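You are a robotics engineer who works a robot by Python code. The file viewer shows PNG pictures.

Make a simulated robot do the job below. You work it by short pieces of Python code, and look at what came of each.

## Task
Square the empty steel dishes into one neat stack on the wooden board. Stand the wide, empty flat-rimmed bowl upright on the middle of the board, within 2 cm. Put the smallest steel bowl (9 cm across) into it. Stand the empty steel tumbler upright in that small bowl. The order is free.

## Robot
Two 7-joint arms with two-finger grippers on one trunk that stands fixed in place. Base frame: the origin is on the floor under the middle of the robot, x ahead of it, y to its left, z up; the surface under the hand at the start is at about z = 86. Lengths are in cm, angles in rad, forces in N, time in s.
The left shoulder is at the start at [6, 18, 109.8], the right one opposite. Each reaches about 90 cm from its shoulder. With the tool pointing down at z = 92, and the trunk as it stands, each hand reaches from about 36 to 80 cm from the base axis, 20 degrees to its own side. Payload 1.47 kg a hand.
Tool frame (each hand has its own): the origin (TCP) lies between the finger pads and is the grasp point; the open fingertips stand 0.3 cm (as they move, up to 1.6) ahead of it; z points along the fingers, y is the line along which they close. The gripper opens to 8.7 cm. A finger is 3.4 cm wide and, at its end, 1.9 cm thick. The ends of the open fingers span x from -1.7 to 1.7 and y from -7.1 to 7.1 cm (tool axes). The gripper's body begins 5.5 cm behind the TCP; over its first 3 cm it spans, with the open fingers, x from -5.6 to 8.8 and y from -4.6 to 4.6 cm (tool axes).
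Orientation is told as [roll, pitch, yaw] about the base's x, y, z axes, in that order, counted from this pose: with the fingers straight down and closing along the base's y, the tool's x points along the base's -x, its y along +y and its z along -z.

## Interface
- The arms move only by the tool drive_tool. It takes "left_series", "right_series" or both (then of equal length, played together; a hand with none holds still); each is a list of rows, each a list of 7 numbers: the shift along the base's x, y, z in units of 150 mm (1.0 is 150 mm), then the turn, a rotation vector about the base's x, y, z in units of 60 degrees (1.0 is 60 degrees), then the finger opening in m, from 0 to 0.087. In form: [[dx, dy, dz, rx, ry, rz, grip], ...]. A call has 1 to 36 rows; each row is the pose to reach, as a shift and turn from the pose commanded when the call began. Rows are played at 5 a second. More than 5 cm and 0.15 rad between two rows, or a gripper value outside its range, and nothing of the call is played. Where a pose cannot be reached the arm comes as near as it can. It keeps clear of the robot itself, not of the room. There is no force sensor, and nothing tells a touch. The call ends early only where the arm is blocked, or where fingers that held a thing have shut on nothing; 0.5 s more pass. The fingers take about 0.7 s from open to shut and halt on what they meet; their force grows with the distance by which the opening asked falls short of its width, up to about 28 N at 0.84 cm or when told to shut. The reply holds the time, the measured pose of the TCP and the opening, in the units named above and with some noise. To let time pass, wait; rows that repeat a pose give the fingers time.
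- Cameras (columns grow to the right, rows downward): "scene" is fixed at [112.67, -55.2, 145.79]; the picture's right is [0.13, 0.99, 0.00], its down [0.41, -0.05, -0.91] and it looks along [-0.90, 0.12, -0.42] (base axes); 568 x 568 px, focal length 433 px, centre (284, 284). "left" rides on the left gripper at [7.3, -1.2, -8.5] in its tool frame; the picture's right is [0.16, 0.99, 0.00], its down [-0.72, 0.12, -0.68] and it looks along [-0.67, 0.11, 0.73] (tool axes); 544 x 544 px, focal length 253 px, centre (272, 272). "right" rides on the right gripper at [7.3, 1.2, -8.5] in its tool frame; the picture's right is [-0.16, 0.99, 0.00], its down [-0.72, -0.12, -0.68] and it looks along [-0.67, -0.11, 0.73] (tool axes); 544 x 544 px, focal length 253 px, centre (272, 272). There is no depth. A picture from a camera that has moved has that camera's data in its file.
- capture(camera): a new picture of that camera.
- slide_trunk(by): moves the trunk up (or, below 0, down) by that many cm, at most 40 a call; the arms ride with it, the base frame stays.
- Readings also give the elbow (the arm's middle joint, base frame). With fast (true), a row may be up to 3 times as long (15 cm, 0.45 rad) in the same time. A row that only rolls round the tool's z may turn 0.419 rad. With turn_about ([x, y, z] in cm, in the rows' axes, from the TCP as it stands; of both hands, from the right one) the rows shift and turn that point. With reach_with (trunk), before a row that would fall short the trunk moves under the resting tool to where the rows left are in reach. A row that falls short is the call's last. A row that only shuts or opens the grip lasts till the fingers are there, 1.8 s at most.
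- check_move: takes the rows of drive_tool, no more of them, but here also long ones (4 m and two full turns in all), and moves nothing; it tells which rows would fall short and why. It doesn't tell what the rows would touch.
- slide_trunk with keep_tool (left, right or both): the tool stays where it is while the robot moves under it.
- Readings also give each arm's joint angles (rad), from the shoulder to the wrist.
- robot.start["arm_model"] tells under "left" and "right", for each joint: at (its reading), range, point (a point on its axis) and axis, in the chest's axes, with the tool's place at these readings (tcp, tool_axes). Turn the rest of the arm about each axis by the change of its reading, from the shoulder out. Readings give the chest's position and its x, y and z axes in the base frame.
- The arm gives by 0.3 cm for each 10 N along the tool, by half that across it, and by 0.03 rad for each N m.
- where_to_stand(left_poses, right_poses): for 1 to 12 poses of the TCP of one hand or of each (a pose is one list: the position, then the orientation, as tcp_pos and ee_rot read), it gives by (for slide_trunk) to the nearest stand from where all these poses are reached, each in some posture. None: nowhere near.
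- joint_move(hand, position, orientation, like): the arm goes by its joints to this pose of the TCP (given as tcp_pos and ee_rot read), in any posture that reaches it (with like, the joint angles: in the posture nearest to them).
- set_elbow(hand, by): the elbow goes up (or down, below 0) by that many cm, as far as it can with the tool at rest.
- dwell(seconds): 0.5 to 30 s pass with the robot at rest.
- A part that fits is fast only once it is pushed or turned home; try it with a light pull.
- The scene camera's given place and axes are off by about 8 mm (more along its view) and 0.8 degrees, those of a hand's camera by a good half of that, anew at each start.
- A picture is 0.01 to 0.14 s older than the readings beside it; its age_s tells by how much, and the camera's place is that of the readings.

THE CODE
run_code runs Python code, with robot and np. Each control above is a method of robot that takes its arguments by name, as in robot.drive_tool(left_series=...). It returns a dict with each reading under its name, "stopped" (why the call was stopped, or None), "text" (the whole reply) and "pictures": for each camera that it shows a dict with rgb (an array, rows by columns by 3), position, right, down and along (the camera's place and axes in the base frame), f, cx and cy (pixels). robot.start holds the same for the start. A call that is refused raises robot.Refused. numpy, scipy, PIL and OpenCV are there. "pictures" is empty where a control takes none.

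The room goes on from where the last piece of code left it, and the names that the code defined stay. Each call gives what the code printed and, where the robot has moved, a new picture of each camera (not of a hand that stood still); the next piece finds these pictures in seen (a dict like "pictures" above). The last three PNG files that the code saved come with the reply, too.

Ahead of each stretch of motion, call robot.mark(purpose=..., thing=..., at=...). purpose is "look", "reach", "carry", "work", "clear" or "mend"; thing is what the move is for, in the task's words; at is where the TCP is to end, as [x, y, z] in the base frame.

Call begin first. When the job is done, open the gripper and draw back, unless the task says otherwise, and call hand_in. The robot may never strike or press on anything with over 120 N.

Request:
begin()

```text
The code runs in /workdir/runs/start0.
time: 0.0
left_tcp_pos: [46.07, -6.41, 121.27]
left_ee_rot: [-0.001, 0.0, -0.001]
left_width: 8.71
left_joint angles: [-0.66, 0.471, 0.049, 1.515, -0.291, 1.396, 0.792]
left_elbow: [21.62, 16.69, 142.9]
right_tcp_pos: [6.79, -58.11, 120.07]
right_ee_rot: [0.001, -0.001, -0.001]
right_width: 8.67
right_joint angles: [1.243, -0.269, -0.218, 1.782, -0.098, 1.274, -1.452]
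right_elbow: [2.9, -24.92, 145.37]
trunk travel left (down, up): [-9.7, 13.3]
chest position: [2.93, -0.03, 109.77]
chest axes: [[1.0, -0.0004, 0.0], [0.0004, 1.0, 0.0], [0.0, 0.0, 1.0]]
at 0 s; pictures: scene, right, left
```

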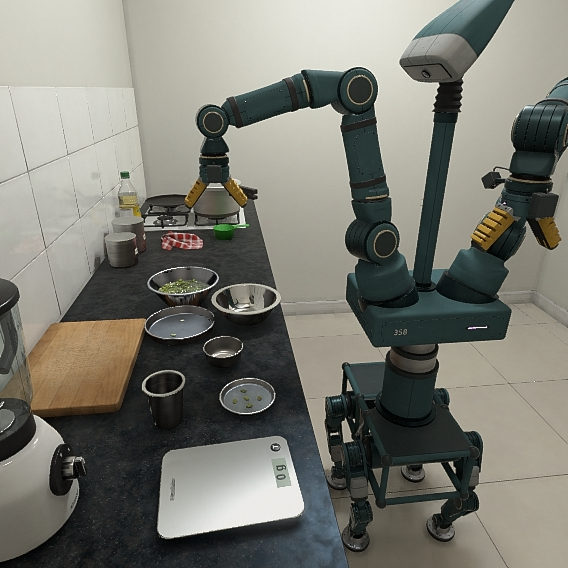

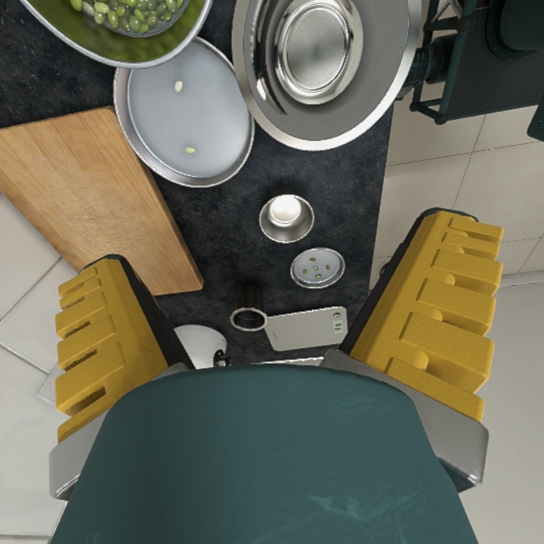

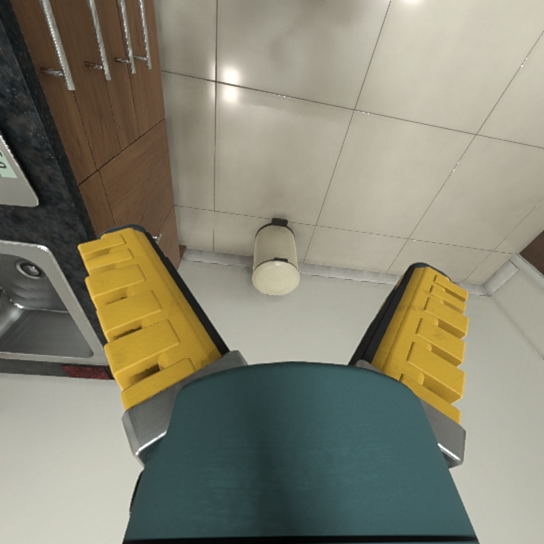

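```python
from PIL import Image
import cv2
S=robot.start
print(S.keys())
for k,p in S['pictures'].items():
    print(k,{a:(b if a!='rgb' else b.shape) for a,b in p.items()})
print(S['arm_model'])
def crop(p,box,sc,name,grid=None):
    im=Image.fromarray(np.asarray(p['rgb']).astype(np.uint8)).crop(box)
    im=im.resize((int(im.width*sc),int(im.height*sc)),Image.BICUBIC)
    im.save(name)
P0=S['pictures']
crop(P0['scene'],(0,240,320,460),4,'a.png')
crop(P0['right'],(0,0,544,400),2.5,'b.png')
```

```text
dict_keys(['stopped', 'text', 'time', 'left_tcp_pos', 'left_ee_rot', 'left_width', 'left_joint angles', 'left_elbow', 'right_tcp_pos', 'right_ee_rot', 'right_width', 'right_joint angles', 'right_elbow', 'trunk travel left (down, up)', 'chest position', 'chest axes', 'pictures', 'arm_model'])
scene {'position': array([112.67, -55.2 , 145.79]), 'right': array([0.1296, 0.9916, 0.    ]), 'down': array([ 0.4116, -0.0538, -0.9098]), 'along': array([-0.9021,  0.1179, -0.4151]), 'f': 433.2, 'cx': 284.0, 'cy': 284.0, 'age_s': 0.084, 'rgb': (568, 568, 3)}
right {'position': array([ -0.55, -57.  , 128.54]), 'right': array([ 0.1584,  0.9874, -0.    ]), 'down': array([ 0.7229, -0.116 ,  0.6812]), 'along': array([ 0.6726, -0.108 , -0.732 ]), 'f': 252.8, 'cx': 272.0, 'cy': 272.0, 'age_s': 0.085, 'rgb': (544, 544, 3)}
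left {'position': array([ 38.64,  -7.46, 129.82]), 'right': array([-0.1566,  0.9876, -0.0017]), 'down': array([0.7224, 0.1157, 0.6817]), 'along': array([ 0.6735,  0.1055, -0.7316]), 'f': 252.8, 'cx': 272.0, 'cy': 272.0, 'age_s': 0.064, 'rgb': (544, 544, 3)}
{'left': {'at': [-0.65939, 0.47176, 0.04974, 1.5146, -0.29112, 1.39591, 0.79168], 'range': [[-2.25147, 2.25147], [-1.46608, 2.05949], [-2.56563, 2.56563], [0.03491, 2.56563], [-2.86234, 2.86234], [-2.00713, 2.00713], [-3.00197, 3.00197]], 'point': [[3.0, 12.29, -15.56], [3.0, 17.97, 0.0], [6.92, 18.45, 10.18], [18.6, 16.92, 33.09], [27.24, 9.7, 34.76], [43.05, -6.31, 30.8], [43.06, -6.32, 23.8]], 'axis': [[0.0, 0.3429, 0.9394], [0.6126, 0.7425, -0.271], [-0.3593, -0.0439, -0.9322], [0.6468, 0.7084, -0.2826], [-0.6919, 0.7009, 0.1734], [0.7117, 0.7025, 0.0001], [-0.0005, 0.0004, 1.0]], 'slides': [False, False, False, False, False, False, False], 'tcp': [43.06, -6.32, 11.56], 'tool_axes': [[-1.0, 0.0001, -0.0005], [0.0001, 1.0, -0.0004], [0.0005, -0.0004, -1.0]]}, 'right': {'at': [1.24267, -0.26791, -0.21886, 1.78111, -0.09844, 1.27461, -1.45194], 'range': [[-2.25147, 2.25147], [-1.46608, 2.05949], [-2.56563, 2.56563], [0.03491, 2.56563], [-2.86234, 2.86234], [-2.00713, 2.00713], [-3.00197, 3.00197]], 'point': [[3.0, -12.29, -15.56], [3.0, -17.97, 0.0], [2.07, -19.01, 10.83], [0.26, -25.16, 35.78], [1.24, -36.49, 36.21], [3.84, -58.19, 29.54], [3.84, -58.19, 22.54]], 'axis': [[0.0, 0.3429, -0.9394], [0.9466, 0.3028, 0.1105], [-0.0853, -0.0952, 0.9918], [0.9916, 0.0896, 0.0939], [0.1135, -0.9497, -0.292], [0.9929, 0.1187, 0.0], [0.0, 0.0, -1.0]], 'slides': [False, False, False, False, False, False, False], 'tcp': [3.84, -58.19, 10.3], 'tool_axes': [[-1.0, -0.0001, 0.0], [-0.0001, 1.0, 0.0], [0.0, 0.0, -1.0]]}}
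at 0 s; pictures: a.png, b.png
```

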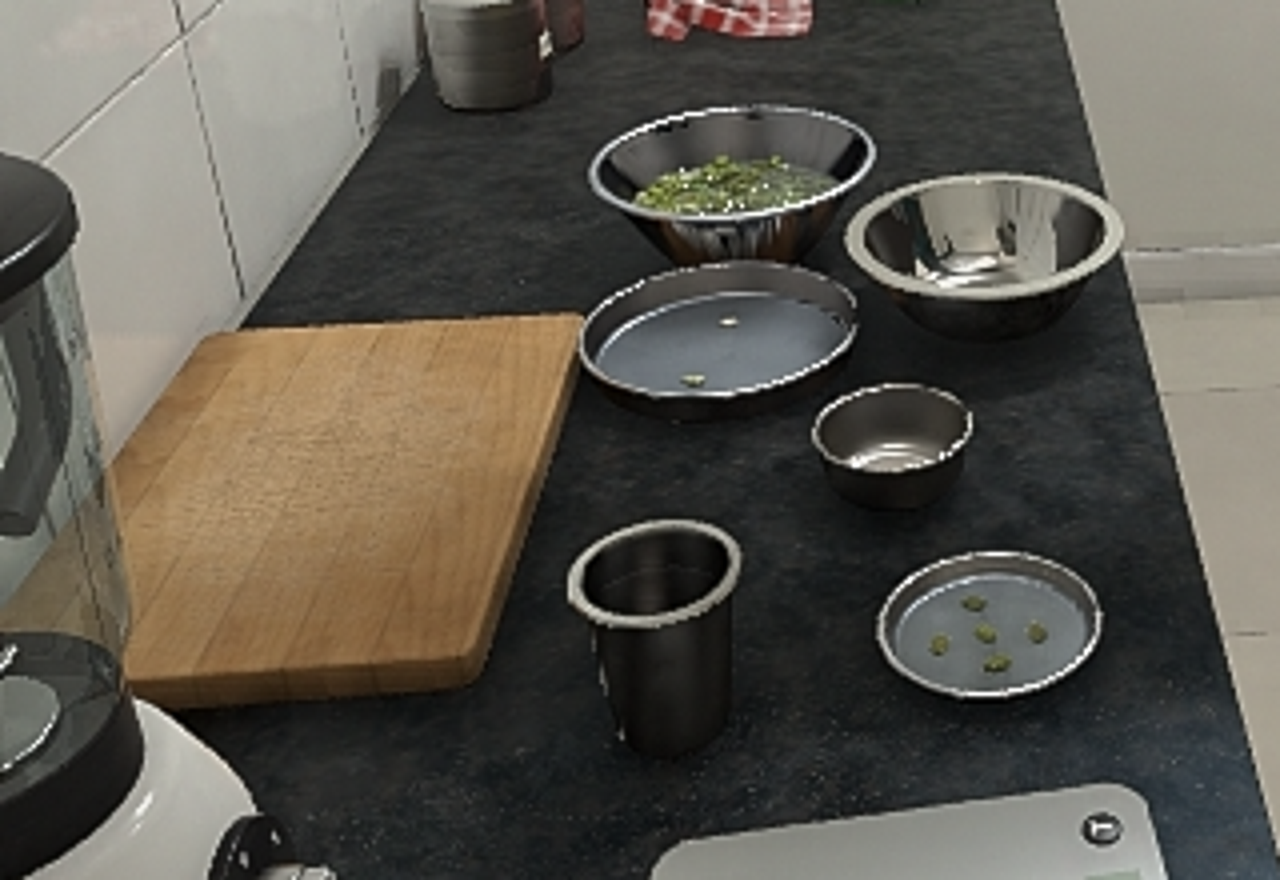

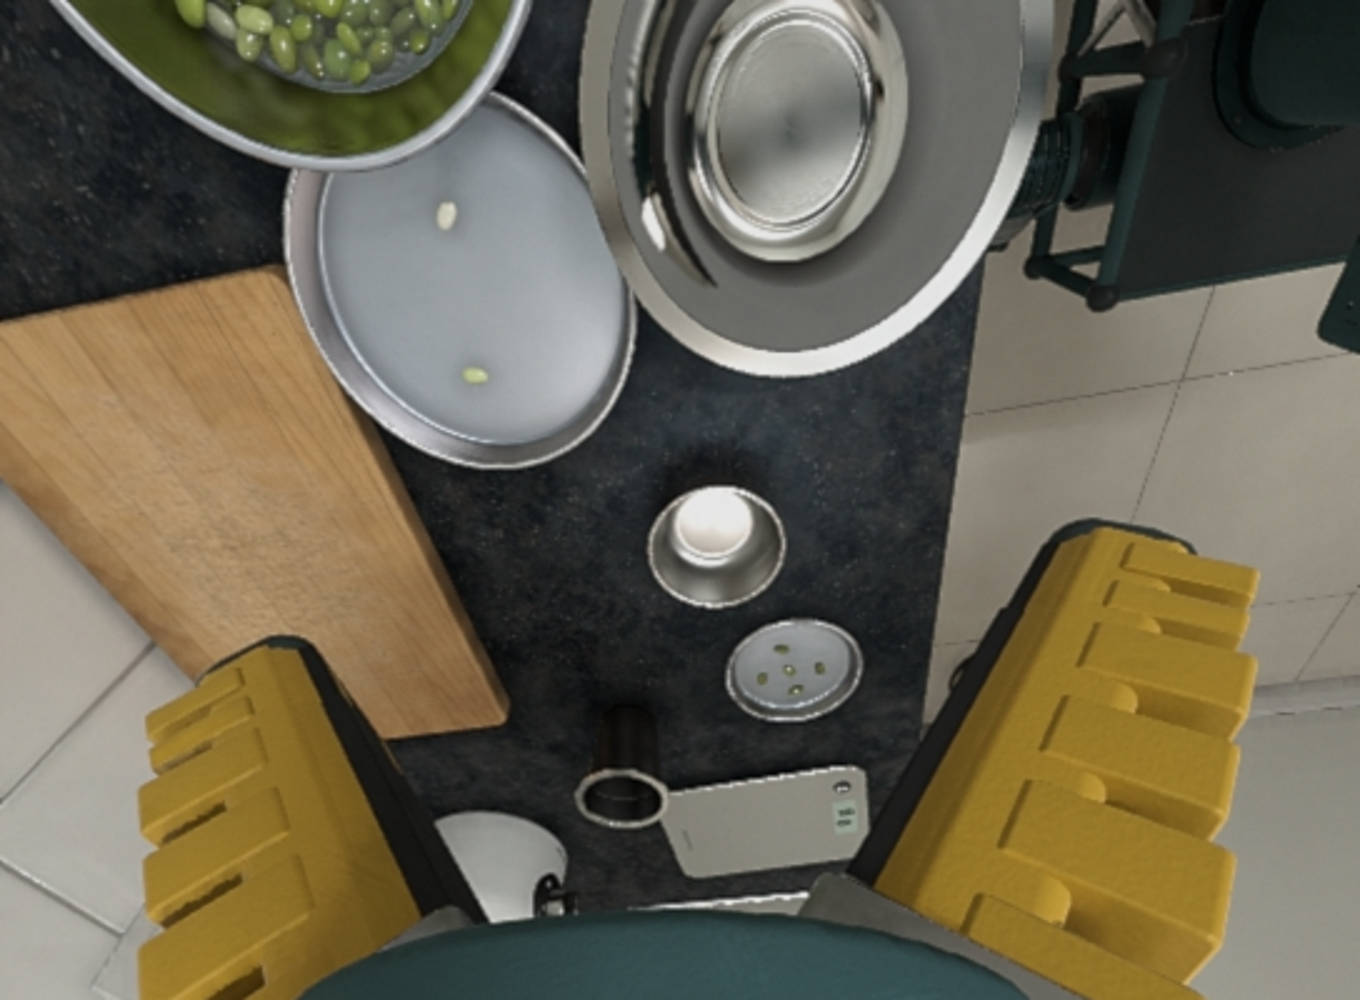

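```python
from scipy.optimize import least_squares
from scipy.spatial.transform import Rotation as R
def ray(p,u,v):
    d=p['along']+p['right']*(u-p['cx'])/p['f']+p['down']*(v-p['cy'])/p['f']
    return d/np.linalg.norm(d)
def onz(p,u,v,z):
    d=ray(p,u,v); return p['position']+d*(z-p['position'][2])/d[2]
def proj(p,X):
    X=np.atleast_2d(X)-p['position']
    z=X@p['along']
    return np.stack([p['cx']+p['f']*(X@p['right'])/z,p['cy']+p['f']*(X@p['down'])/z],1)
def tri(obs):
    A=np.zeros((3,3));b=np.zeros(3)
    for p,u,v in obs:
        d=ray(p,u,v);M=np.eye(3)-np.outer(d,d);A+=M;b+=M@p['position']
    X=np.linalg.solve(A,b)
    return X,[np.round(proj(p,X)[0]-[u,v],1) for p,u,v in obs]
def avgcap(cam,n=6):
    ps=[robot.capture(camera=cam)['pictures'][cam] for i in range(n)]
    p=dict(ps[0]); p['rgb']=np.mean([q['rgb'] for q in ps],0)
    for k in ['position','right','down','along']: p[k]=np.mean([q[k] for q in ps],0)
    return p
sc0=avgcap('scene'); r0=avgcap('right')
sa=lambda x,y:(x/4,240+y/4)
rb=lambda x,y:(x/2.5,y/2.5)
for nm,a,b in [('board far right',(583,315),(281,266)),('board near right',(478,656),(505,722)),('bean1',(729,322),(447,215)),('bean2',(693,380),(475,375)),('cardamom',(986,634),(789,670)),('scale btn',(1101,828),(842,787))]:
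    print(nm,tri([(sc0,*sa(*a)),(r0,*rb(*b))]))
def fitcirc(obs,x0):
    def f(q):
        r=[]
        for p,pts in obs:
            for u,v in pts:
                X=onz(p,u,v,q[2]); r.append(np.hypot(X[0]-q[0],X[1]-q[1])-q[3])
        return r
    s=least_squares(f,x0); return s.x.round(2),np.abs(s.fun).max().round(2)
print('wide',fitcirc([(sc0,[sa(*t) for t in [(845,240),(1125,232),(985,173),(985,299),(890,286),(1080,278),(900,188)]]),(r0,[rb(*t) for t in [(580,100),(780,377),(1057,40),(640,300),(960,290),(1030,170)]])],[15,-47,93,9]))
print('small',fitcirc([(sc0,[sa(*t) for t in [(811,435),(974,425),(895,383),(890,477)]]),(r0,[rb(*t) for t in [(648,548),(786,545),(718,485),(718,608)]])],[35,-57,90,4.5]))
print('tumb',fitcirc([(sc0,[sa(*t) for t in [(568,588),(742,558),(665,519),(640,628)]]),(r0,[rb(*t) for t in [(576,796),(668,798),(620,768),(622,828)]])],[55,-65,96,4]))
crop(sc0,(130,260,300,440),7,'a.png')
crop(r0,(200,0,440,360),4,'b.png')
```

```text
board far right (array([  2.94086125, -79.82932563,  87.07197577]), [array([-0.7, -0.3]), array([ 1.5, -0.3])])
board near right (array([ 39.48299076, -79.54956543,  87.72653193]), [array([-2.5, -0.8]), array([ 2. , -0.8])])
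bean1 (array([  2.33096716, -70.18474359,  85.45553422]), [array([-1.1, -0.2]), array([ 2.2, -0.4])])
bean2 (array([ 10.44525792, -71.78937409,  85.674515  ]), [array([-0.9, -0.2]), array([ 1.5, -0.3])])
cardamom (array([ 39.05086883, -53.43950115,  85.81196287]), [array([ 0.6, -0.1]), array([-0.6,  0.1])])
scale btn (array([ 54.95590827, -48.94712308,  87.54477816]), [array([ 1.6, -0.4]), array([-1.1,  0. ])])
wide (array([  2.01, -51.43,  91.24,  10.08]), np.float64(0.26))
small (array([ 23.63, -58.21,  89.15,   4.98]), np.float64(0.17))
tumb (array([ 43.71, -69.14,  94.98,   4.13]), np.float64(0.29))
at 0 s; pictures: a.png, b.png
```

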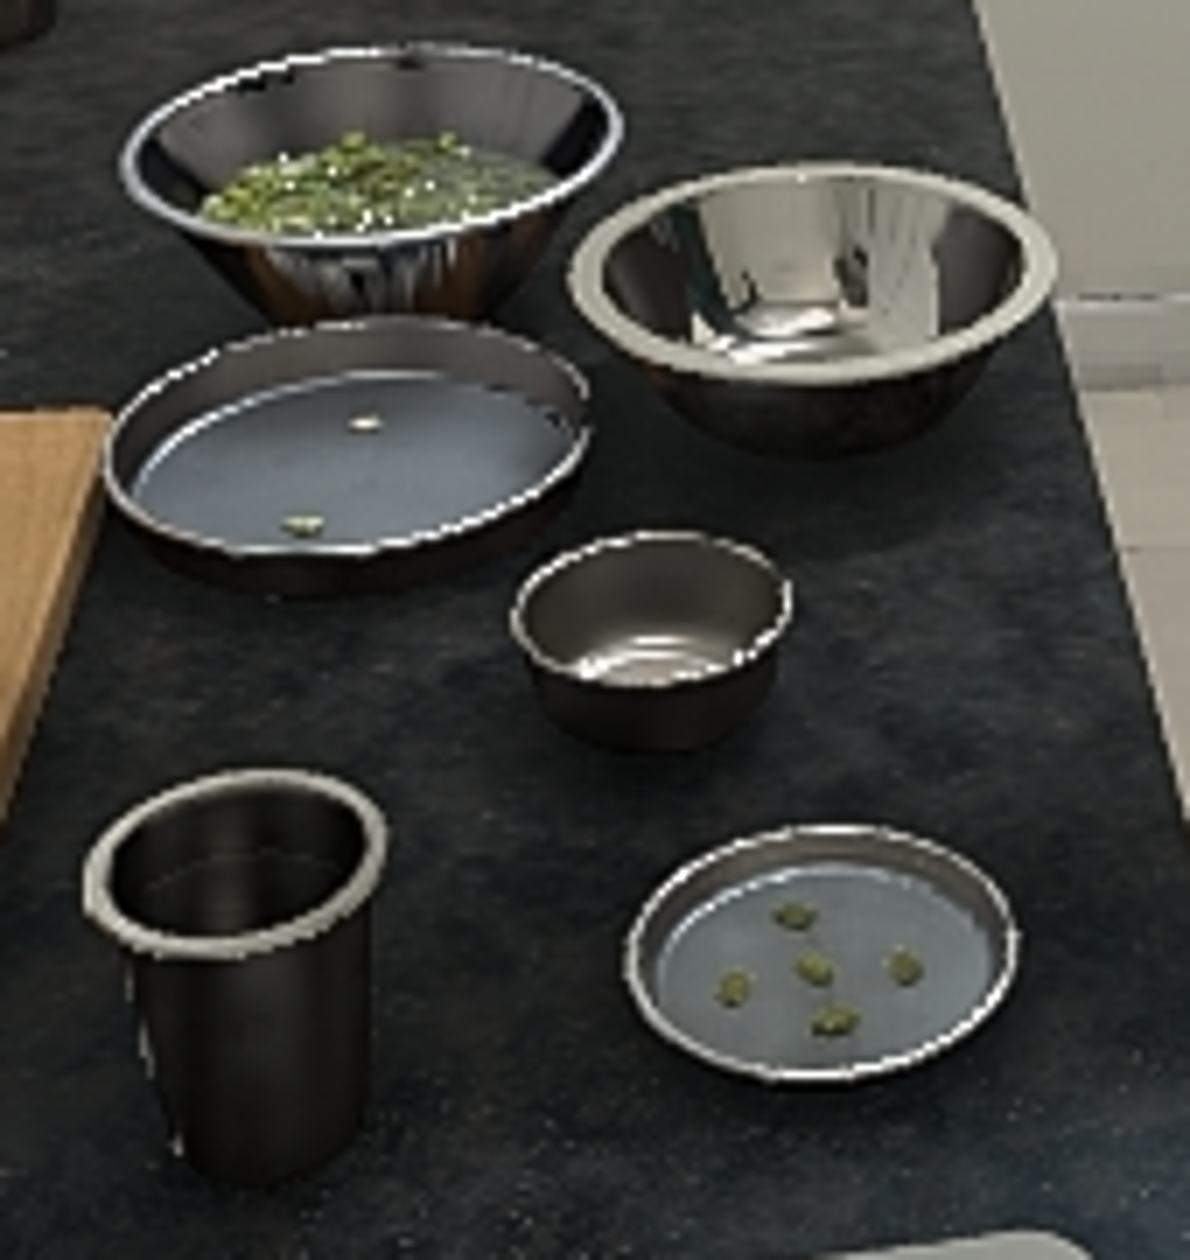

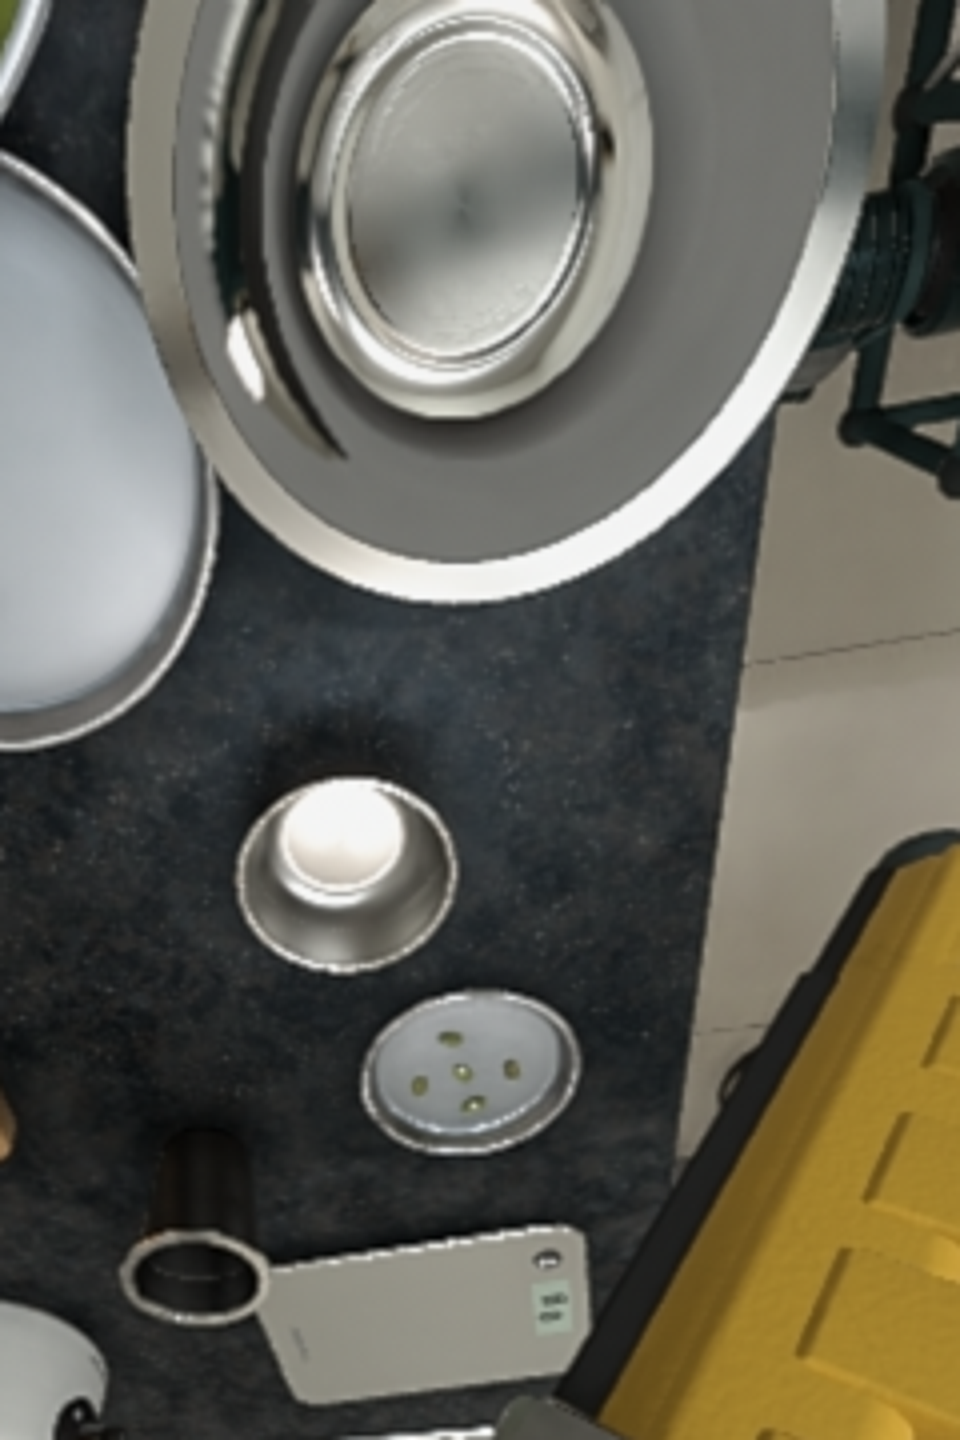

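```python
crop(sc0,(170,100,270,230),8,'a.png')
crop(sc0,(458,150,568,280),8,'b.png')
crop(sc0,(0,290,170,440),7,'c.png')
for nm,a in [('FL',(205,335)),('FR',(585,314)),('NR',(480,657)),('near edge left',(130,683)),('left edge',(115,455))]:
    print(nm,onz(sc0,*sa(*a),87.5))
for a in [(240,325),(420,70)]: print('wall',onz(sc0,*sa(*a),85.6))
for a in [(1060,0),(1270,840)]: print('edge',onz(sc0,*sa(*a),85.6))
```

```text
FL [   3.47893516 -104.27992833   87.5       ]
FR [  3.81112658 -79.31385074  87.5       ]
NR [ 39.60228165 -78.9851141   87.5       ]
near edge left [ 39.35507915 -95.71372909  87.5       ]
left edge [  17.98918709 -104.50600822   87.5       ]
wall [  -1.25063007 -103.93755361   85.6       ]
wall [ -51.57247175 -103.51710389   85.6       ]
edge [-64.45203179 -40.30167238  85.6       ]
edge [ 54.79512231 -41.48964978  85.6       ]
at 0 s; pictures: a.png, b.png, c.png
```

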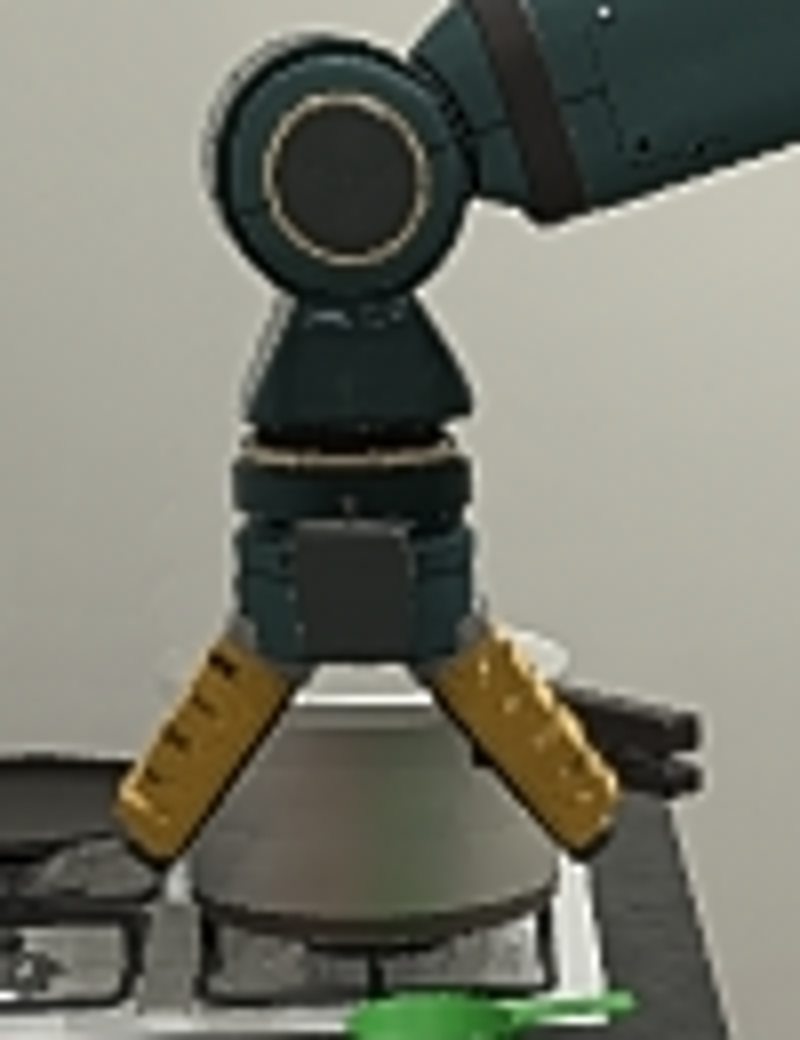

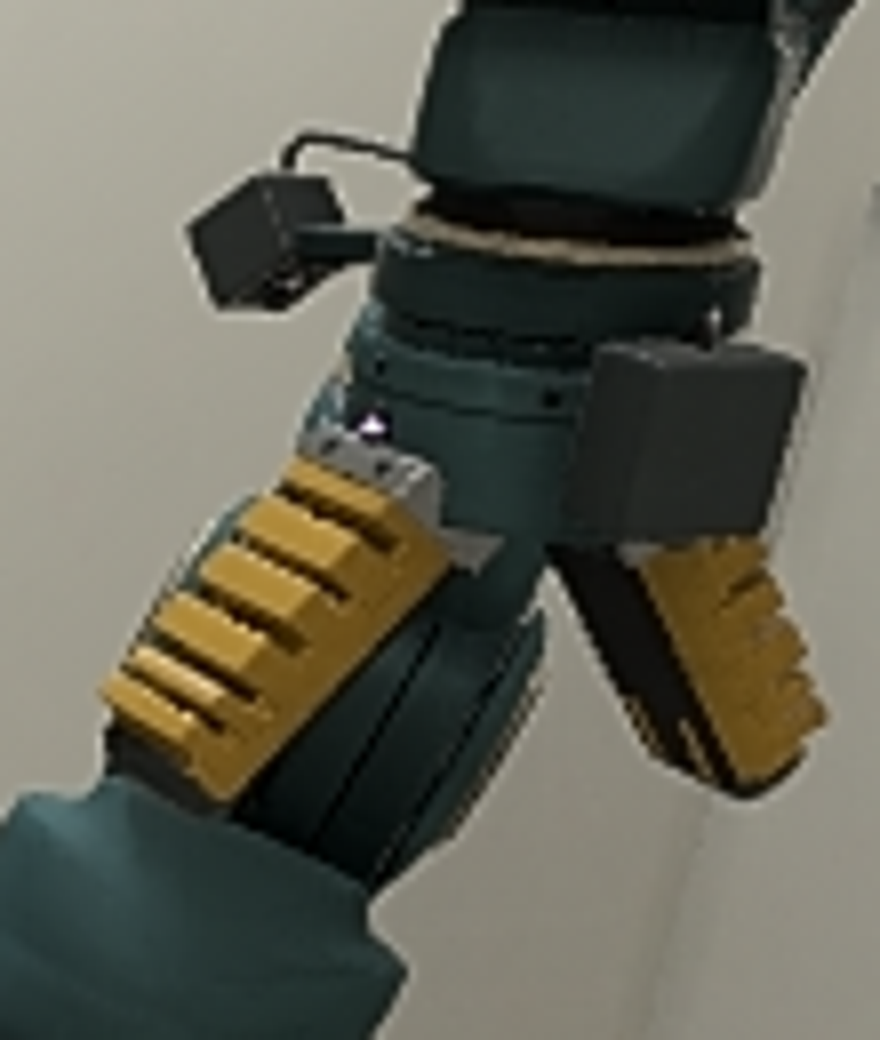

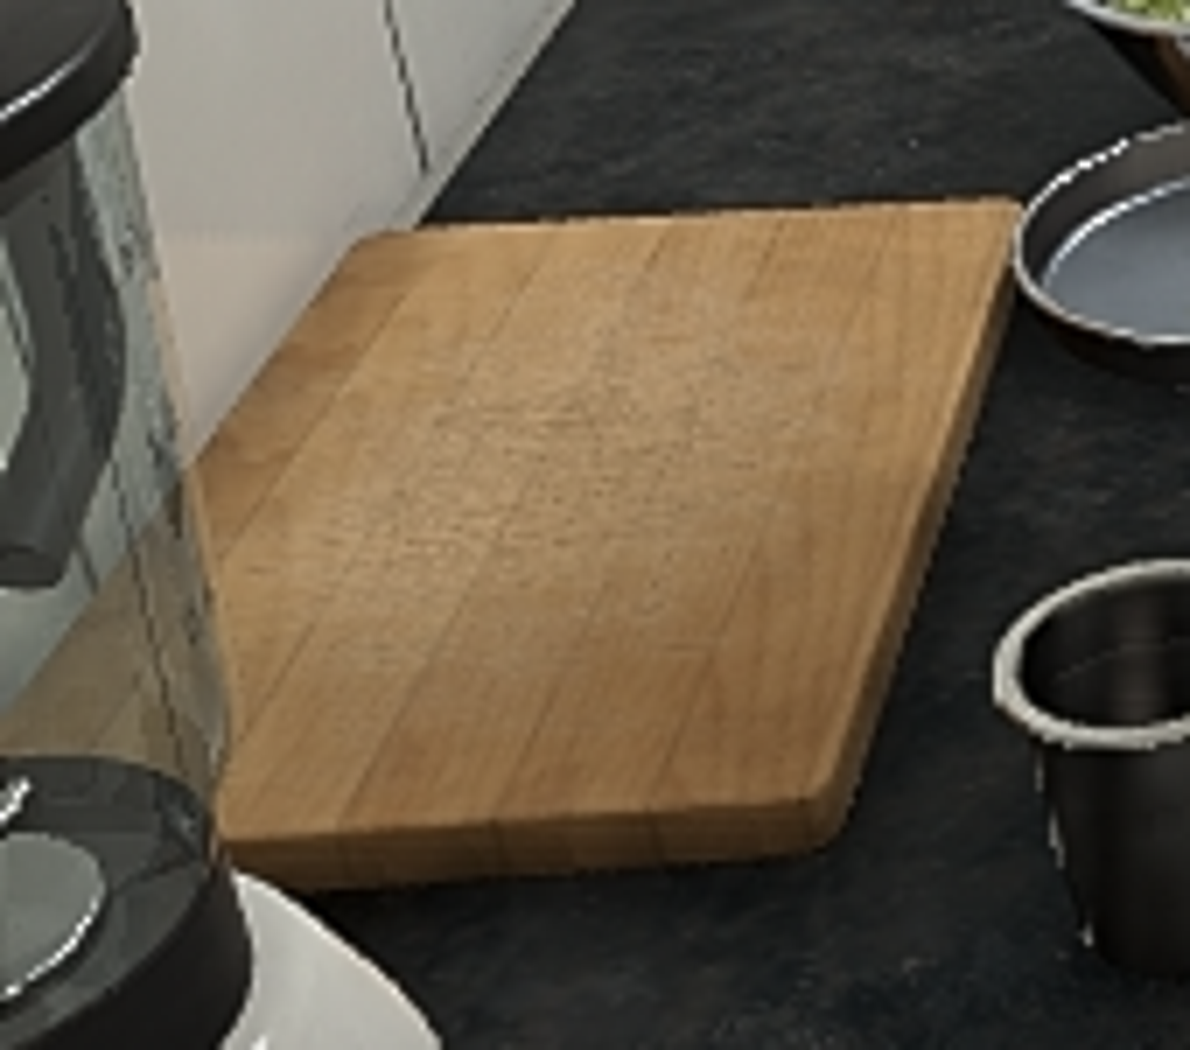

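```python
rc=lambda x,y:(200+x/4,y/4)
def circ_at(p,pts,z):
    X=np.array([onz(p,u,v,z) for u,v in pts])
    s=least_squares(lambda q:np.hypot(X[:,0]-q[0],X[:,1]-q[1])-q[2],[*X.mean(0)[:2],3]); return s.x.round(2),np.abs(s.fun).max().round(2)
for z in [85.6,86.2]:
    print('ring',z,circ_at(r0,[rc(*t) for t in [(334,210),(592,160),(475,15),(450,368)]],z))
    print('bright',z+.7,circ_at(r0,[rc(*t) for t in [(300,230),(654,150),(455,420),(600,320),(350,360)]],z+.7))
    print('centre',onz(r0,*rc(463,205),z))
    print('small bottom',circ_at(r0,[rc(*t) for t in [(280,835),(404,830),(342,890),(300,878),(385,876)]],z))
for z in [91,91.5,92,92.5]:
    print(z,'out',circ_at(r0,[rc(*t) for t in [(126,200),(136,10),(200,440),(455,604),(700,490),(850,270),(886,30)]],z),'in',circ_at(r0,[rc(*t) for t in [(173,200),(190,10),(250,435),(455,562),(680,450),(805,260),(836,30)]],z))
for z in [89,89.5,90,90.5,91]:
    print(z,'small',circ_at(r0,[rc(*t) for t in [(236,875),(458,872),(348,776),(345,973)]],z))
def show(p,box,sc,name,curves=(),gamma=1.0,pts=()):
    a=(255*(np.clip(np.asarray(p['rgb'],float),0,255)/255)**gamma).astype(np.uint8)
    im=Image.fromarray(a).crop(box); im=np.array(im.resize((int(im.width*sc),int(im.height*sc)),Image.BICUBIC))
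    for c in curves:
        uv=(proj(p,c)-box[:2])*sc
        for q in uv: cv2.circle(im,(int(q[0]),int(q[1])),1,(255,0,0),-1)
    for c in pts:
        q=((proj(p,c)-box[:2])*sc)[0]; cv2.drawMarker(im,(int(q[0]),int(q[1])),(0,255,0),cv2.MARKER_CROSS,14,1)
    Image.fromarray(im).save(name)
def ring(x,y,z,r,n=60):
    t=np.linspace(0,2*np.pi,n,endpoint=False); return np.stack([x+r*np.cos(t),y+r*np.sin(t),np.full(n,z)],1)
show(sc0,(195,275,290,375),12,'a.png',gamma=0.5)
show(sc0,(130,360,200,440),12,'b.png',gamma=0.5)
```

```text
ring 85.6 (array([  1.73, -51.72,   4.17]), np.float64(0.08))
bright 86.3 (array([  1.8 , -51.45,   5.48]), np.float64(0.14))
centre [  1.67533097 -51.68687037  85.6       ]
small bottom (array([ 23.37, -58.25,   2.93]), np.float64(0.06))
ring 86.2 (array([  1.7 , -51.8 ,   4.11]), np.float64(0.08))
bright 86.9 (array([  1.77, -51.53,   5.4 ]), np.float64(0.14))
centre [  1.64423645 -51.76111066  86.2       ]
small bottom (array([ 23.04, -58.23,   2.89]), np.float64(0.06))
91 out (array([  1.69, -51.47,  10.34]), np.float64(0.18)) in (array([  1.56, -51.46,   9.03]), np.float64(0.14))
91.5 out (array([  1.66, -51.54,  10.2 ]), np.float64(0.17)) in (array([  1.53, -51.53,   8.91]), np.float64(0.14))
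92 out (array([  1.63, -51.61,  10.07]), np.float64(0.17)) in (array([  1.5 , -51.6 ,   8.79]), np.float64(0.14))
92.5 out (array([  1.6 , -51.69,   9.93]), np.float64(0.17)) in (array([  1.48, -51.68,   8.67]), np.float64(0.14))
89 small (array([ 23.72, -58.23,   5.01]), np.float64(0.05))
89.5 small (array([ 23.42, -58.22,   4.95]), np.float64(0.04))
90 small (array([ 23.11, -58.2 ,   4.88]), np.float64(0.04))
90.5 small (array([ 22.8 , -58.18,   4.82]), np.float64(0.04))
91 small (array([ 22.49, -58.17,   4.76]), np.float64(0.04))
at 0 s; pictures: a.png, b.png
```

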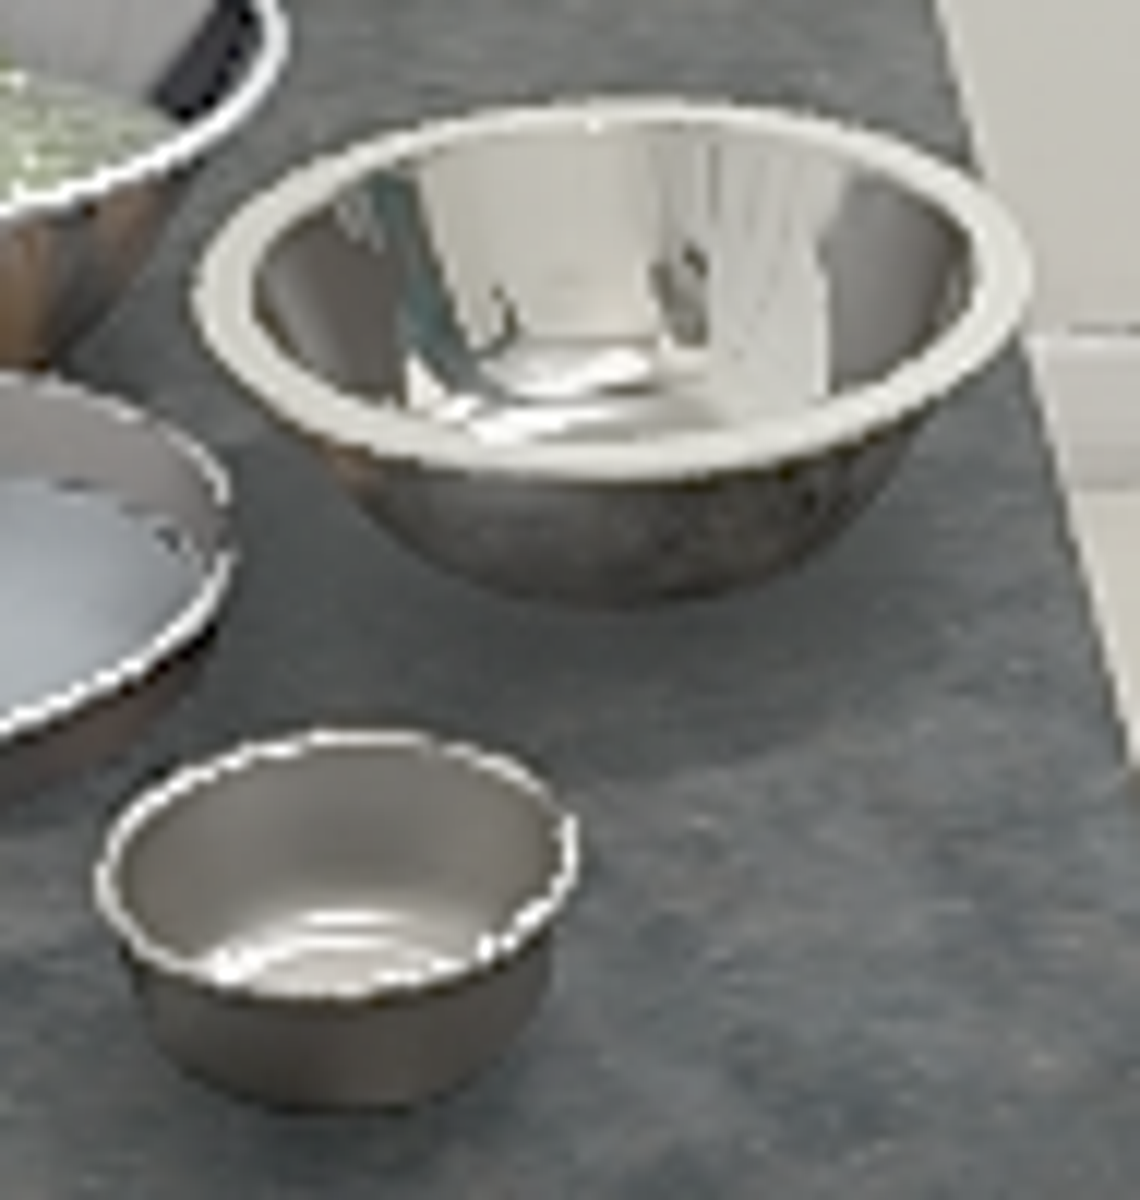

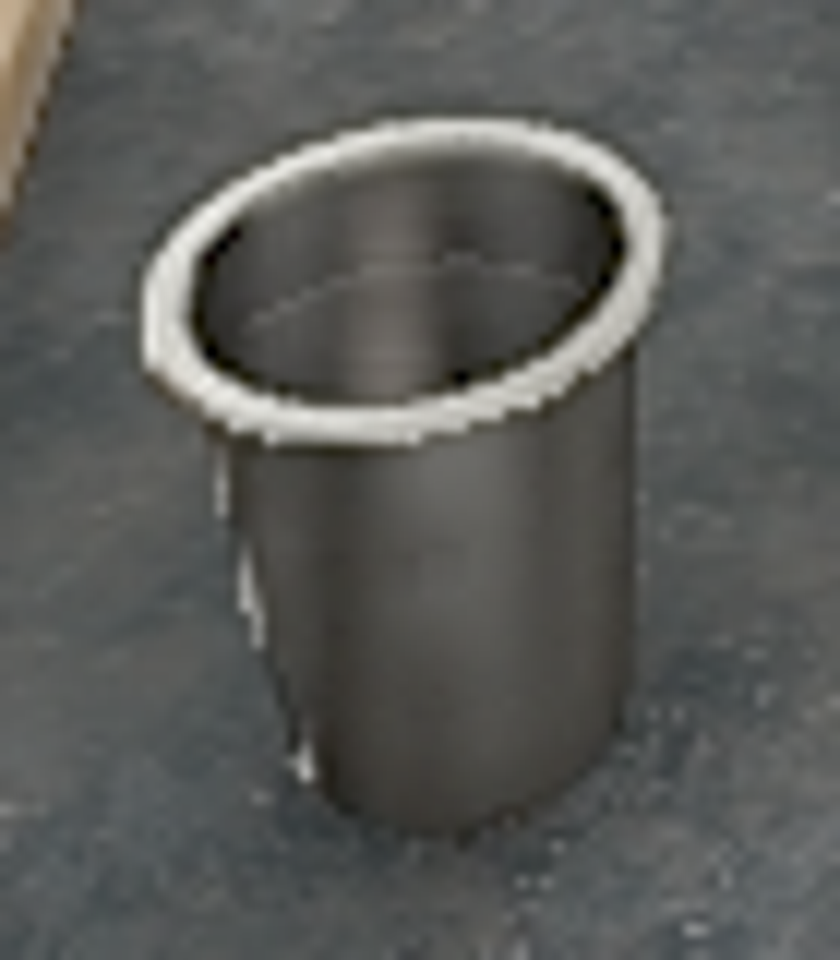

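```python
sd=lambda x,y:(195+x/12,275+y/12)
se=lambda x,y:(130+x/12,360+y/12)
wide_s=[sd(*t) for t in [(192,295),(300,165),(620,98),(900,150),(1035,270),(920,410),(600,480),(320,430)]]
small_s=[sd(*t) for t in [(96,880),(200,765),(360,730),(520,775),(580,850),(500,955),(330,998),(170,968)]]
tumb_s=[se(*t) for t in [(142,320),(250,185),(470,118),(610,152),(668,235),(580,378),(350,446),(190,400)]]
def prof(rimpts,z,sil,zs):
    c,e=circ_at(sc0,rimpts,z); print('rim',z,c,e)
    for zz in zs:
        print('  ',round(z-zz,1),np.round([np.hypot(*(onz(sc0,u,v,zz)[:2]-c[:2])) for u,v in sil],2))
prof(wide_s,92,[sd(*t) for t in [(318,450),(380,525),(470,580),(620,607),(760,580),(850,520),(915,435)]],92-np.arange(0,7.1,.5))
prof(small_s,90,[sd(*t) for t in [(125,960),(150,1025),(220,1083),(340,1112),(470,1080),(535,1020),(556,940)]],90-np.arange(0,5.1,.5))
prof(tumb_s,95.5,[se(*t) for t in [(208,450),(255,640),(305,775),(440,838),(560,795),(625,720),(638,540),(636,360)]],95.5-np.arange(0,11.1,1))
AM=S['arm_model']['right']
def fk(q,chest=np.array([2.93,-0.03,109.77])):
    T=np.eye(4); pts=[]
    for i in range(7):
        a=np.array(AM['axis'][i]);a/=np.linalg.norm(a);p=np.array(AM['point'][i])
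        Rm=R.from_rotvec(a*(q[i]-AM['at'][i])).as_matrix()
        M=np.eye(4);M[:3,:3]=Rm;M[:3,3]=p-Rm@p
        pts.append(T[:3,:3]@p+T[:3,3]+chest)
        T=T@M
    return T[:3,:3]@np.array(AM['tcp'])+T[:3,3]+chest, T[:3,:3]@np.array(AM['tool_axes']).T, np.array(pts)
R0=np.diag([-1.,1,-1])
def ik(P,Rt,q0,chest=np.array([2.93,-0.03,109.77])):
    rg=np.array(AM['range'])
    def f(q):
        p,Rm,_=fk(q,chest); return np.r_[p-P,30*R.from_matrix(Rm@Rt.T).as_rotvec(),0.05*(q-q0)]
    s=least_squares(f,np.clip(q0,rg[:,0]+1e-3,rg[:,1]-1e-3),bounds=(rg[:,0],rg[:,1])); return s.x,np.linalg.norm(s.fun[:6])
```

```text
rim 92 [  3.68 -51.68   9.82] 0.35
   0.0 [10.31 12.57 14.39 15.46 14.89 13.16 10.74]
   0.5 [ 9.64 11.77 13.54 14.59 14.03 12.35 10.05]
   1.0 [ 9.02 10.98 12.69 13.72 13.18 11.55  9.4 ]
   1.5 [ 8.46 10.22 11.84 12.85 12.33 10.76  8.81]
   2.0 [ 7.97  9.48 11.01 11.98 11.49  9.99  8.27]
   2.5 [ 7.57  8.77 10.18 11.11 10.65  9.25  7.82]
   3.0 [ 7.27  8.1   9.36 10.24  9.82  8.54  7.45]
   3.5 [7.08 7.48 8.55 9.37 8.99 7.87 7.19]
   4.0 [7.02 6.92 7.76 8.5  8.18 7.24 7.04]
   4.5 [7.08 6.45 6.99 7.63 7.38 6.68 7.02]
   5.0 [7.26 6.08 6.26 6.76 6.61 6.2  7.12]
   5.5 [7.56 5.82 5.56 5.89 5.86 5.82 7.34]
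   6.0 [7.95 5.7  4.93 5.02 5.15 5.56 7.67]
   6.5 [8.44 5.72 4.39 4.15 4.5  5.44 8.09]
   7.0 [8.99 5.88 3.96 3.28 3.95 5.47 8.6 ]
rim 90 [ 24.82 -58.17   4.73] 0.2
   0.0 [5.02 6.29 7.58 8.46 8.12 7.01 5.33]
   0.5 [4.66 5.73 6.91 7.75 7.44 6.4  4.9 ]
   1.0 [4.41 5.21 6.25 7.04 6.76 5.81 4.55]
   1.5 [4.28 4.75 5.6  6.32 6.09 5.27 4.3 ]
   2.0 [4.28 4.36 4.97 5.61 5.43 4.77 4.18]
   2.5 [4.42 4.08 4.37 4.9  4.79 4.34 4.2 ]
   3.0 [4.68 3.92 3.82 4.19 4.18 4.   4.35]
   3.5 [5.04 3.9  3.33 3.48 3.6  3.77 4.62]
   4.0 [5.48 4.02 2.94 2.77 3.09 3.68 4.99]
   4.5 [5.99 4.26 2.69 2.07 2.67 3.73 5.44]
   5.0 [6.55 4.62 2.63 1.37 2.4  3.92 5.96]
rim 95.5 [ 44.55 -68.79   4.  ] 0.12
   0.0 [ 4.59  8.24 10.99 12.58 12.29 11.24  7.79  4.42]
   1.0 [ 3.81  7.12  9.86 11.45 11.16 10.1   6.66  3.64]
   2.0 [ 3.39  6.04  8.74 10.32 10.03  8.98  5.57  3.22]
   3.0 [3.46 5.02 7.64 9.19 8.9  7.86 4.56 3.32]
   4.0 [3.98 4.13 6.56 8.06 7.77 6.76 3.69 3.89]
   5.0 [4.82 3.46 5.52 6.94 6.65 5.69 3.08 4.77]
   6.0 [5.84 3.13 4.53 5.82 5.53 4.65 2.9  5.81]
   7.0 [6.96 3.27 3.66 4.7  4.43 3.69 3.22 6.95]
   8.0 [8.14 3.82 3.   3.59 3.34 2.89 3.92 8.15]
   9.0 [9.35 4.64 2.7  2.5  2.31 2.4  4.85 9.38]
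   10.0 [10.59  5.61  2.89  1.47  1.45  2.43  5.88 10.63]
   11.0 [11.85  6.66  3.48  0.8   1.2   2.95  6.99 11.89]
at 0 s; pictures: none, as the robot has not moved
```

```python
from scipy.interpolate import CubicSpline, PchipInterpolator
from scipy.spatial.transform import Slerp
def Rg(az,tilt):
    # hand on the side 'az' of the dish, leaning outward by tilt; rotation from the reference pose
    return R.from_euler('z',az-90,degrees=True)*R.from_euler('x',-tilt,degrees=True)
def er(az): return np.array([np.cos(np.radians(az)),np.sin(np.radians(az)),0])
Z=np.array([0,0,1.])
def tz(Rr): return Rr.apply([0,0,-1])
rd=[robot.capture(camera='right') for i in range(6)]
cmd={'p':np.mean([r['right_tcp_pos'] for r in rd],0),'R':R.from_euler('xyz',np.mean([r['right_ee_rot'] for r in rd],0)),'g':8.7}
print(cmd['p'],cmd['R'].as_rotvec())
def torows(poses):
    return [list((p-cmd['p'])/15)+list((r*cmd['R'].inv()).as_rotvec()/np.radians(60))+[float(np.clip(g/100,0,0.087))] for p,r,g in poses]
def bez(ctrl,s):
    c=[np.array(x,float) for x in ctrl]
    while len(c)>1: c=[a*(1-s)+b*s for a,b in zip(c[:-1],c[1:])]
    return c[0]
def ease(t): t=np.clip(t,0,1); return t*t*(3-2*t)
def seg(ctrl,Ra,Rb,ga,gb,n,rwin=(0,1),gwin=(0,1)):
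    out=[]; dv=(Rb*Ra.inv()).as_rotvec()
    for i in range(1,n+1):
        t=i/n
        out.append((bez(ctrl,ease(t)),R.from_rotvec(dv*ease((t-rwin[0])/(rwin[1]-rwin[0])))*Ra,ga+(gb-ga)*float(np.clip((t-gwin[0])/(gwin[1]-gwin[0]),0,1))))
    return out
def steps(poses):
    P=[(cmd['p'],cmd['R'],0)]+poses
    return np.round(max(np.linalg.norm(a[0]-b[0]) for a,b in zip(P,P[1:])),2),np.round(max((a[1]*b[1].inv()).magnitude() for a,b in zip(P,P[1:])),3)
def play(poses):
    r=robot.drive_tool(right_series=torows(poses))
    cmd['p'],cmd['R'],cmd['g']=poses[-1]
    print('stopped',r['stopped']); print(r['text'])
    print('cmd',cmd['p'].round(2),cmd['R'].as_euler('xyz').round(3))
    return r
W=np.array([1.7,-51.6,92.0]); B=np.array([21.4,-91.9,87.6])
Rw=Rg(20,45); print(tz(Rw))
gw=W+8.03*er(20)-1.27*Z
pre=gw-7*tz(Rw)
path1=seg([cmd['p'],pre+np.array([1,0,9]),pre],cmd['R'],Rw,8.7,3.6,16,gwin=(0.1,0.7))
print(steps(path1),pre)
print(robot.check_move(right_series=torows(path1+[(gw,Rw,3.6),(gw+12*Z,Rw,0),(B+8*er(90)+15*Z,Rg(90,45),0),(B+8*er(90)+5.2*Z,Rg(90,45),0),
 (np.array([22.3,-54,89.5]),Rg(102,12),2),(B+4.4*er(102)+10*Z,Rg(102,12),0),(B+4.4*er(102)+3.5*Z,Rg(102,12),0),(np.array([42,-66,93]),Rg(110,19),2),(B+3*er(102)+17*Z,Rg(102,19),0),(B+3*er(102)+7.5*Z,Rg(102,19),0)]))['text'])
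q=np.array(AM['at'])
for p,r,g in path1:
    q,e=ik(p,r.as_matrix()@R0,q)
print(q.round(2),e,fk(q)[2].round(1))
```

```text
Traceback (most recent call last):
  File "code6", line 11, in <module>
    cmd={'p':np.mean([r['right_tcp_pos'] for r in rd],0),'R':R.from_euler('xyz',np.mean([r['right_ee_rot'] for r in rd],0)),'g':8.7}
                      ~^^^^^^^^^^^^^^^^^
KeyError: 'right_tcp_pos'
at 0 s; pictures: none, as the robot has not moved
```

```python
cmd={'p':np.array(S['right_tcp_pos'],float),'R':R.from_euler('xyz',[0,0,-0.0005]),'g':8.7}
def torows(poses):
    return [[float(x) for x in list((p-cmd['p'])/15)+list((r*cmd['R'].inv()).as_rotvec()/np.radians(60))+[np.clip(g/100,0,0.087)]] for p,r,g in poses]
def bez(ctrl,s):
    c=[np.array(x,float) for x in ctrl]
    while len(c)>1: c=[a*(1-s)+b*s for a,b in zip(c[:-1],c[1:])]
    return c[0]
def ease(t): t=np.clip(t,0,1); return t*t*(3-2*t)
def seg(ctrl,Ra,Rb,ga,gb,n,rwin=(0,1),gwin=(0,1)):
    out=[]; dv=(Rb*Ra.inv()).as_rotvec()
    for i in range(1,n+1):
        t=i/n
        out.append((bez(ctrl,ease(t)),R.from_rotvec(dv*ease((t-rwin[0])/(rwin[1]-rwin[0])))*Ra,ga+(gb-ga)*float(np.clip((t-gwin[0])/(gwin[1]-gwin[0]),0,1))))
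    return out
def steps(poses):
    P=[(cmd['p'],cmd['R'],0)]+poses
    return np.round(max(np.linalg.norm(a[0]-b[0]) for a,b in zip(P,P[1:])),2),np.round(max((a[1]*b[1].inv()).magnitude() for a,b in zip(P,P[1:])),3)
def play(poses):
    r=robot.drive_tool(right_series=torows(poses))
    cmd['p'],cmd['R'],cmd['g']=poses[-1]
    print('stopped',r['stopped']); print(r['text'])
    print('cmd',cmd['p'].round(2),cmd['R'].as_euler('xyz').round(3))
    return r
W=np.array([1.7,-51.6,92.0]); B=np.array([21.4,-91.9,87.6])
Rw=Rg(20,45); print(tz(Rw))
gw=W+8.03*er(20)-1.27*Z
pre=gw-7*tz(Rw)
path1=seg([cmd['p'],pre+np.array([1,0,9]),pre],cmd['R'],Rw,8.7,3.6,16,gwin=(0.1,0.7))
print(steps(path1),pre)
print(robot.check_move(right_series=torows(path1+[(gw,Rw,3.6),(gw+12*Z,Rw,0),(B+8*er(90)+15*Z,Rg(90,45),0),(B+8*er(90)+5.2*Z,Rg(90,45),0),
 (np.array([22.3,-54,89.5]),Rg(102,12),2),(B+4.4*er(102)+10*Z,Rg(102,12),0),(B+4.4*er(102)+3.5*Z,Rg(102,12),0),(np.array([42,-66,93]),Rg(110,19),2),(B+3*er(102)+17*Z,Rg(102,19),0),(B+3*er(102)+7.5*Z,Rg(102,19),0)]))['text'])
q=np.array(AM['at'])
for p,r,g in path1:
    q,e=ik(p,r.as_matrix()@R0,q)
print(q.round(2),e,fk(q)[2].round(1))
```

```text
[-0.66446302 -0.24184476 -0.70710678]
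(np.float64(2.83), np.float64(0.133)) [ 13.89697292 -47.16066491  95.67974747]
every row is in reach
[ 1.51  0.26  0.73  2.41 -1.21  1.25  1.45] 5.917924671911447e-06 [[  5.9 -12.3  94.2]
 [  5.9 -18.  109.8]
 [  6.1 -24.2 118.7]
 [  9.2 -40.9 138.2]
 [ 16.2 -43.5 129.5]
 [ 26.7 -42.5 109.3]
 [ 22.  -44.2 104.3]]
at 0 s; pictures: scene
```

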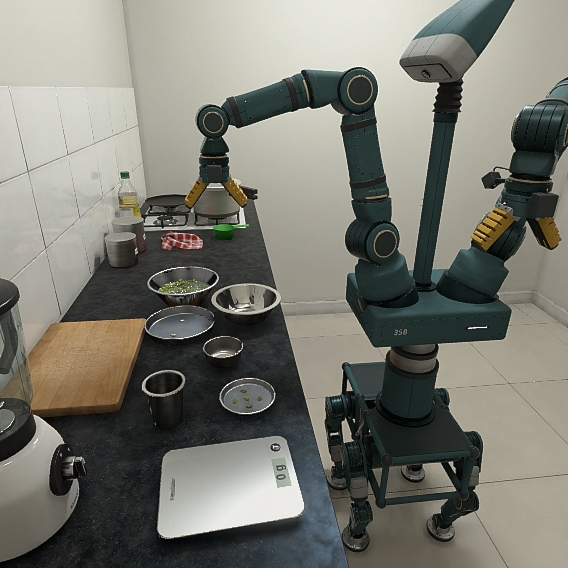

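```python
robot.mark(purpose='reach',thing='wide flat-rimmed bowl',at=[float(x) for x in gw])
r=play(path1)
sc1=avgcap('scene'); r1=avgcap('right')
show(r1,(0,0,544,544),2,'a.png',curves=[ring(*W,10.05),ring(*W,8.78),ring(23.1,-58.2,90,4.85),ring(43.7,-69,95,4.1)],pts=[B])
```

```text
stopped None
time: 3.7
left_tcp_pos: [46.06, -6.42, 121.27]
left_ee_rot: [-0.001, 0.0, -0.001]
left_width: 8.71
left_joint angles: [-0.66, 0.471, 0.051, 1.515, -0.291, 1.396, 0.792]
left_elbow: [21.62, 16.69, 142.9]
right_tcp_pos: [13.91, -47.18, 95.72]
right_ee_rot: [-0.781, 0.0, -1.216]
right_width: 3.72
right_joint angles: [1.625, 0.286, 0.859, 2.412, -1.234, 1.295, 1.459]
right_elbow: [8.09, -41.57, 137.44]
right joints allow a turn about the tool's z of: [1.571, -4.538]
trunk travel left (down, up): [-9.7, 13.3]
chest position: [2.93, -0.04, 109.78]
chest axes: [[1.0, 0.0, 0.0], [0.0, 1.0, 0.0001], [0.0, -0.0001, 1.0]]
cmd [ 13.9  -47.16  95.68] [-0.785 -0.    -1.222]
at 4 s; pictures: scene, right, a.png
```

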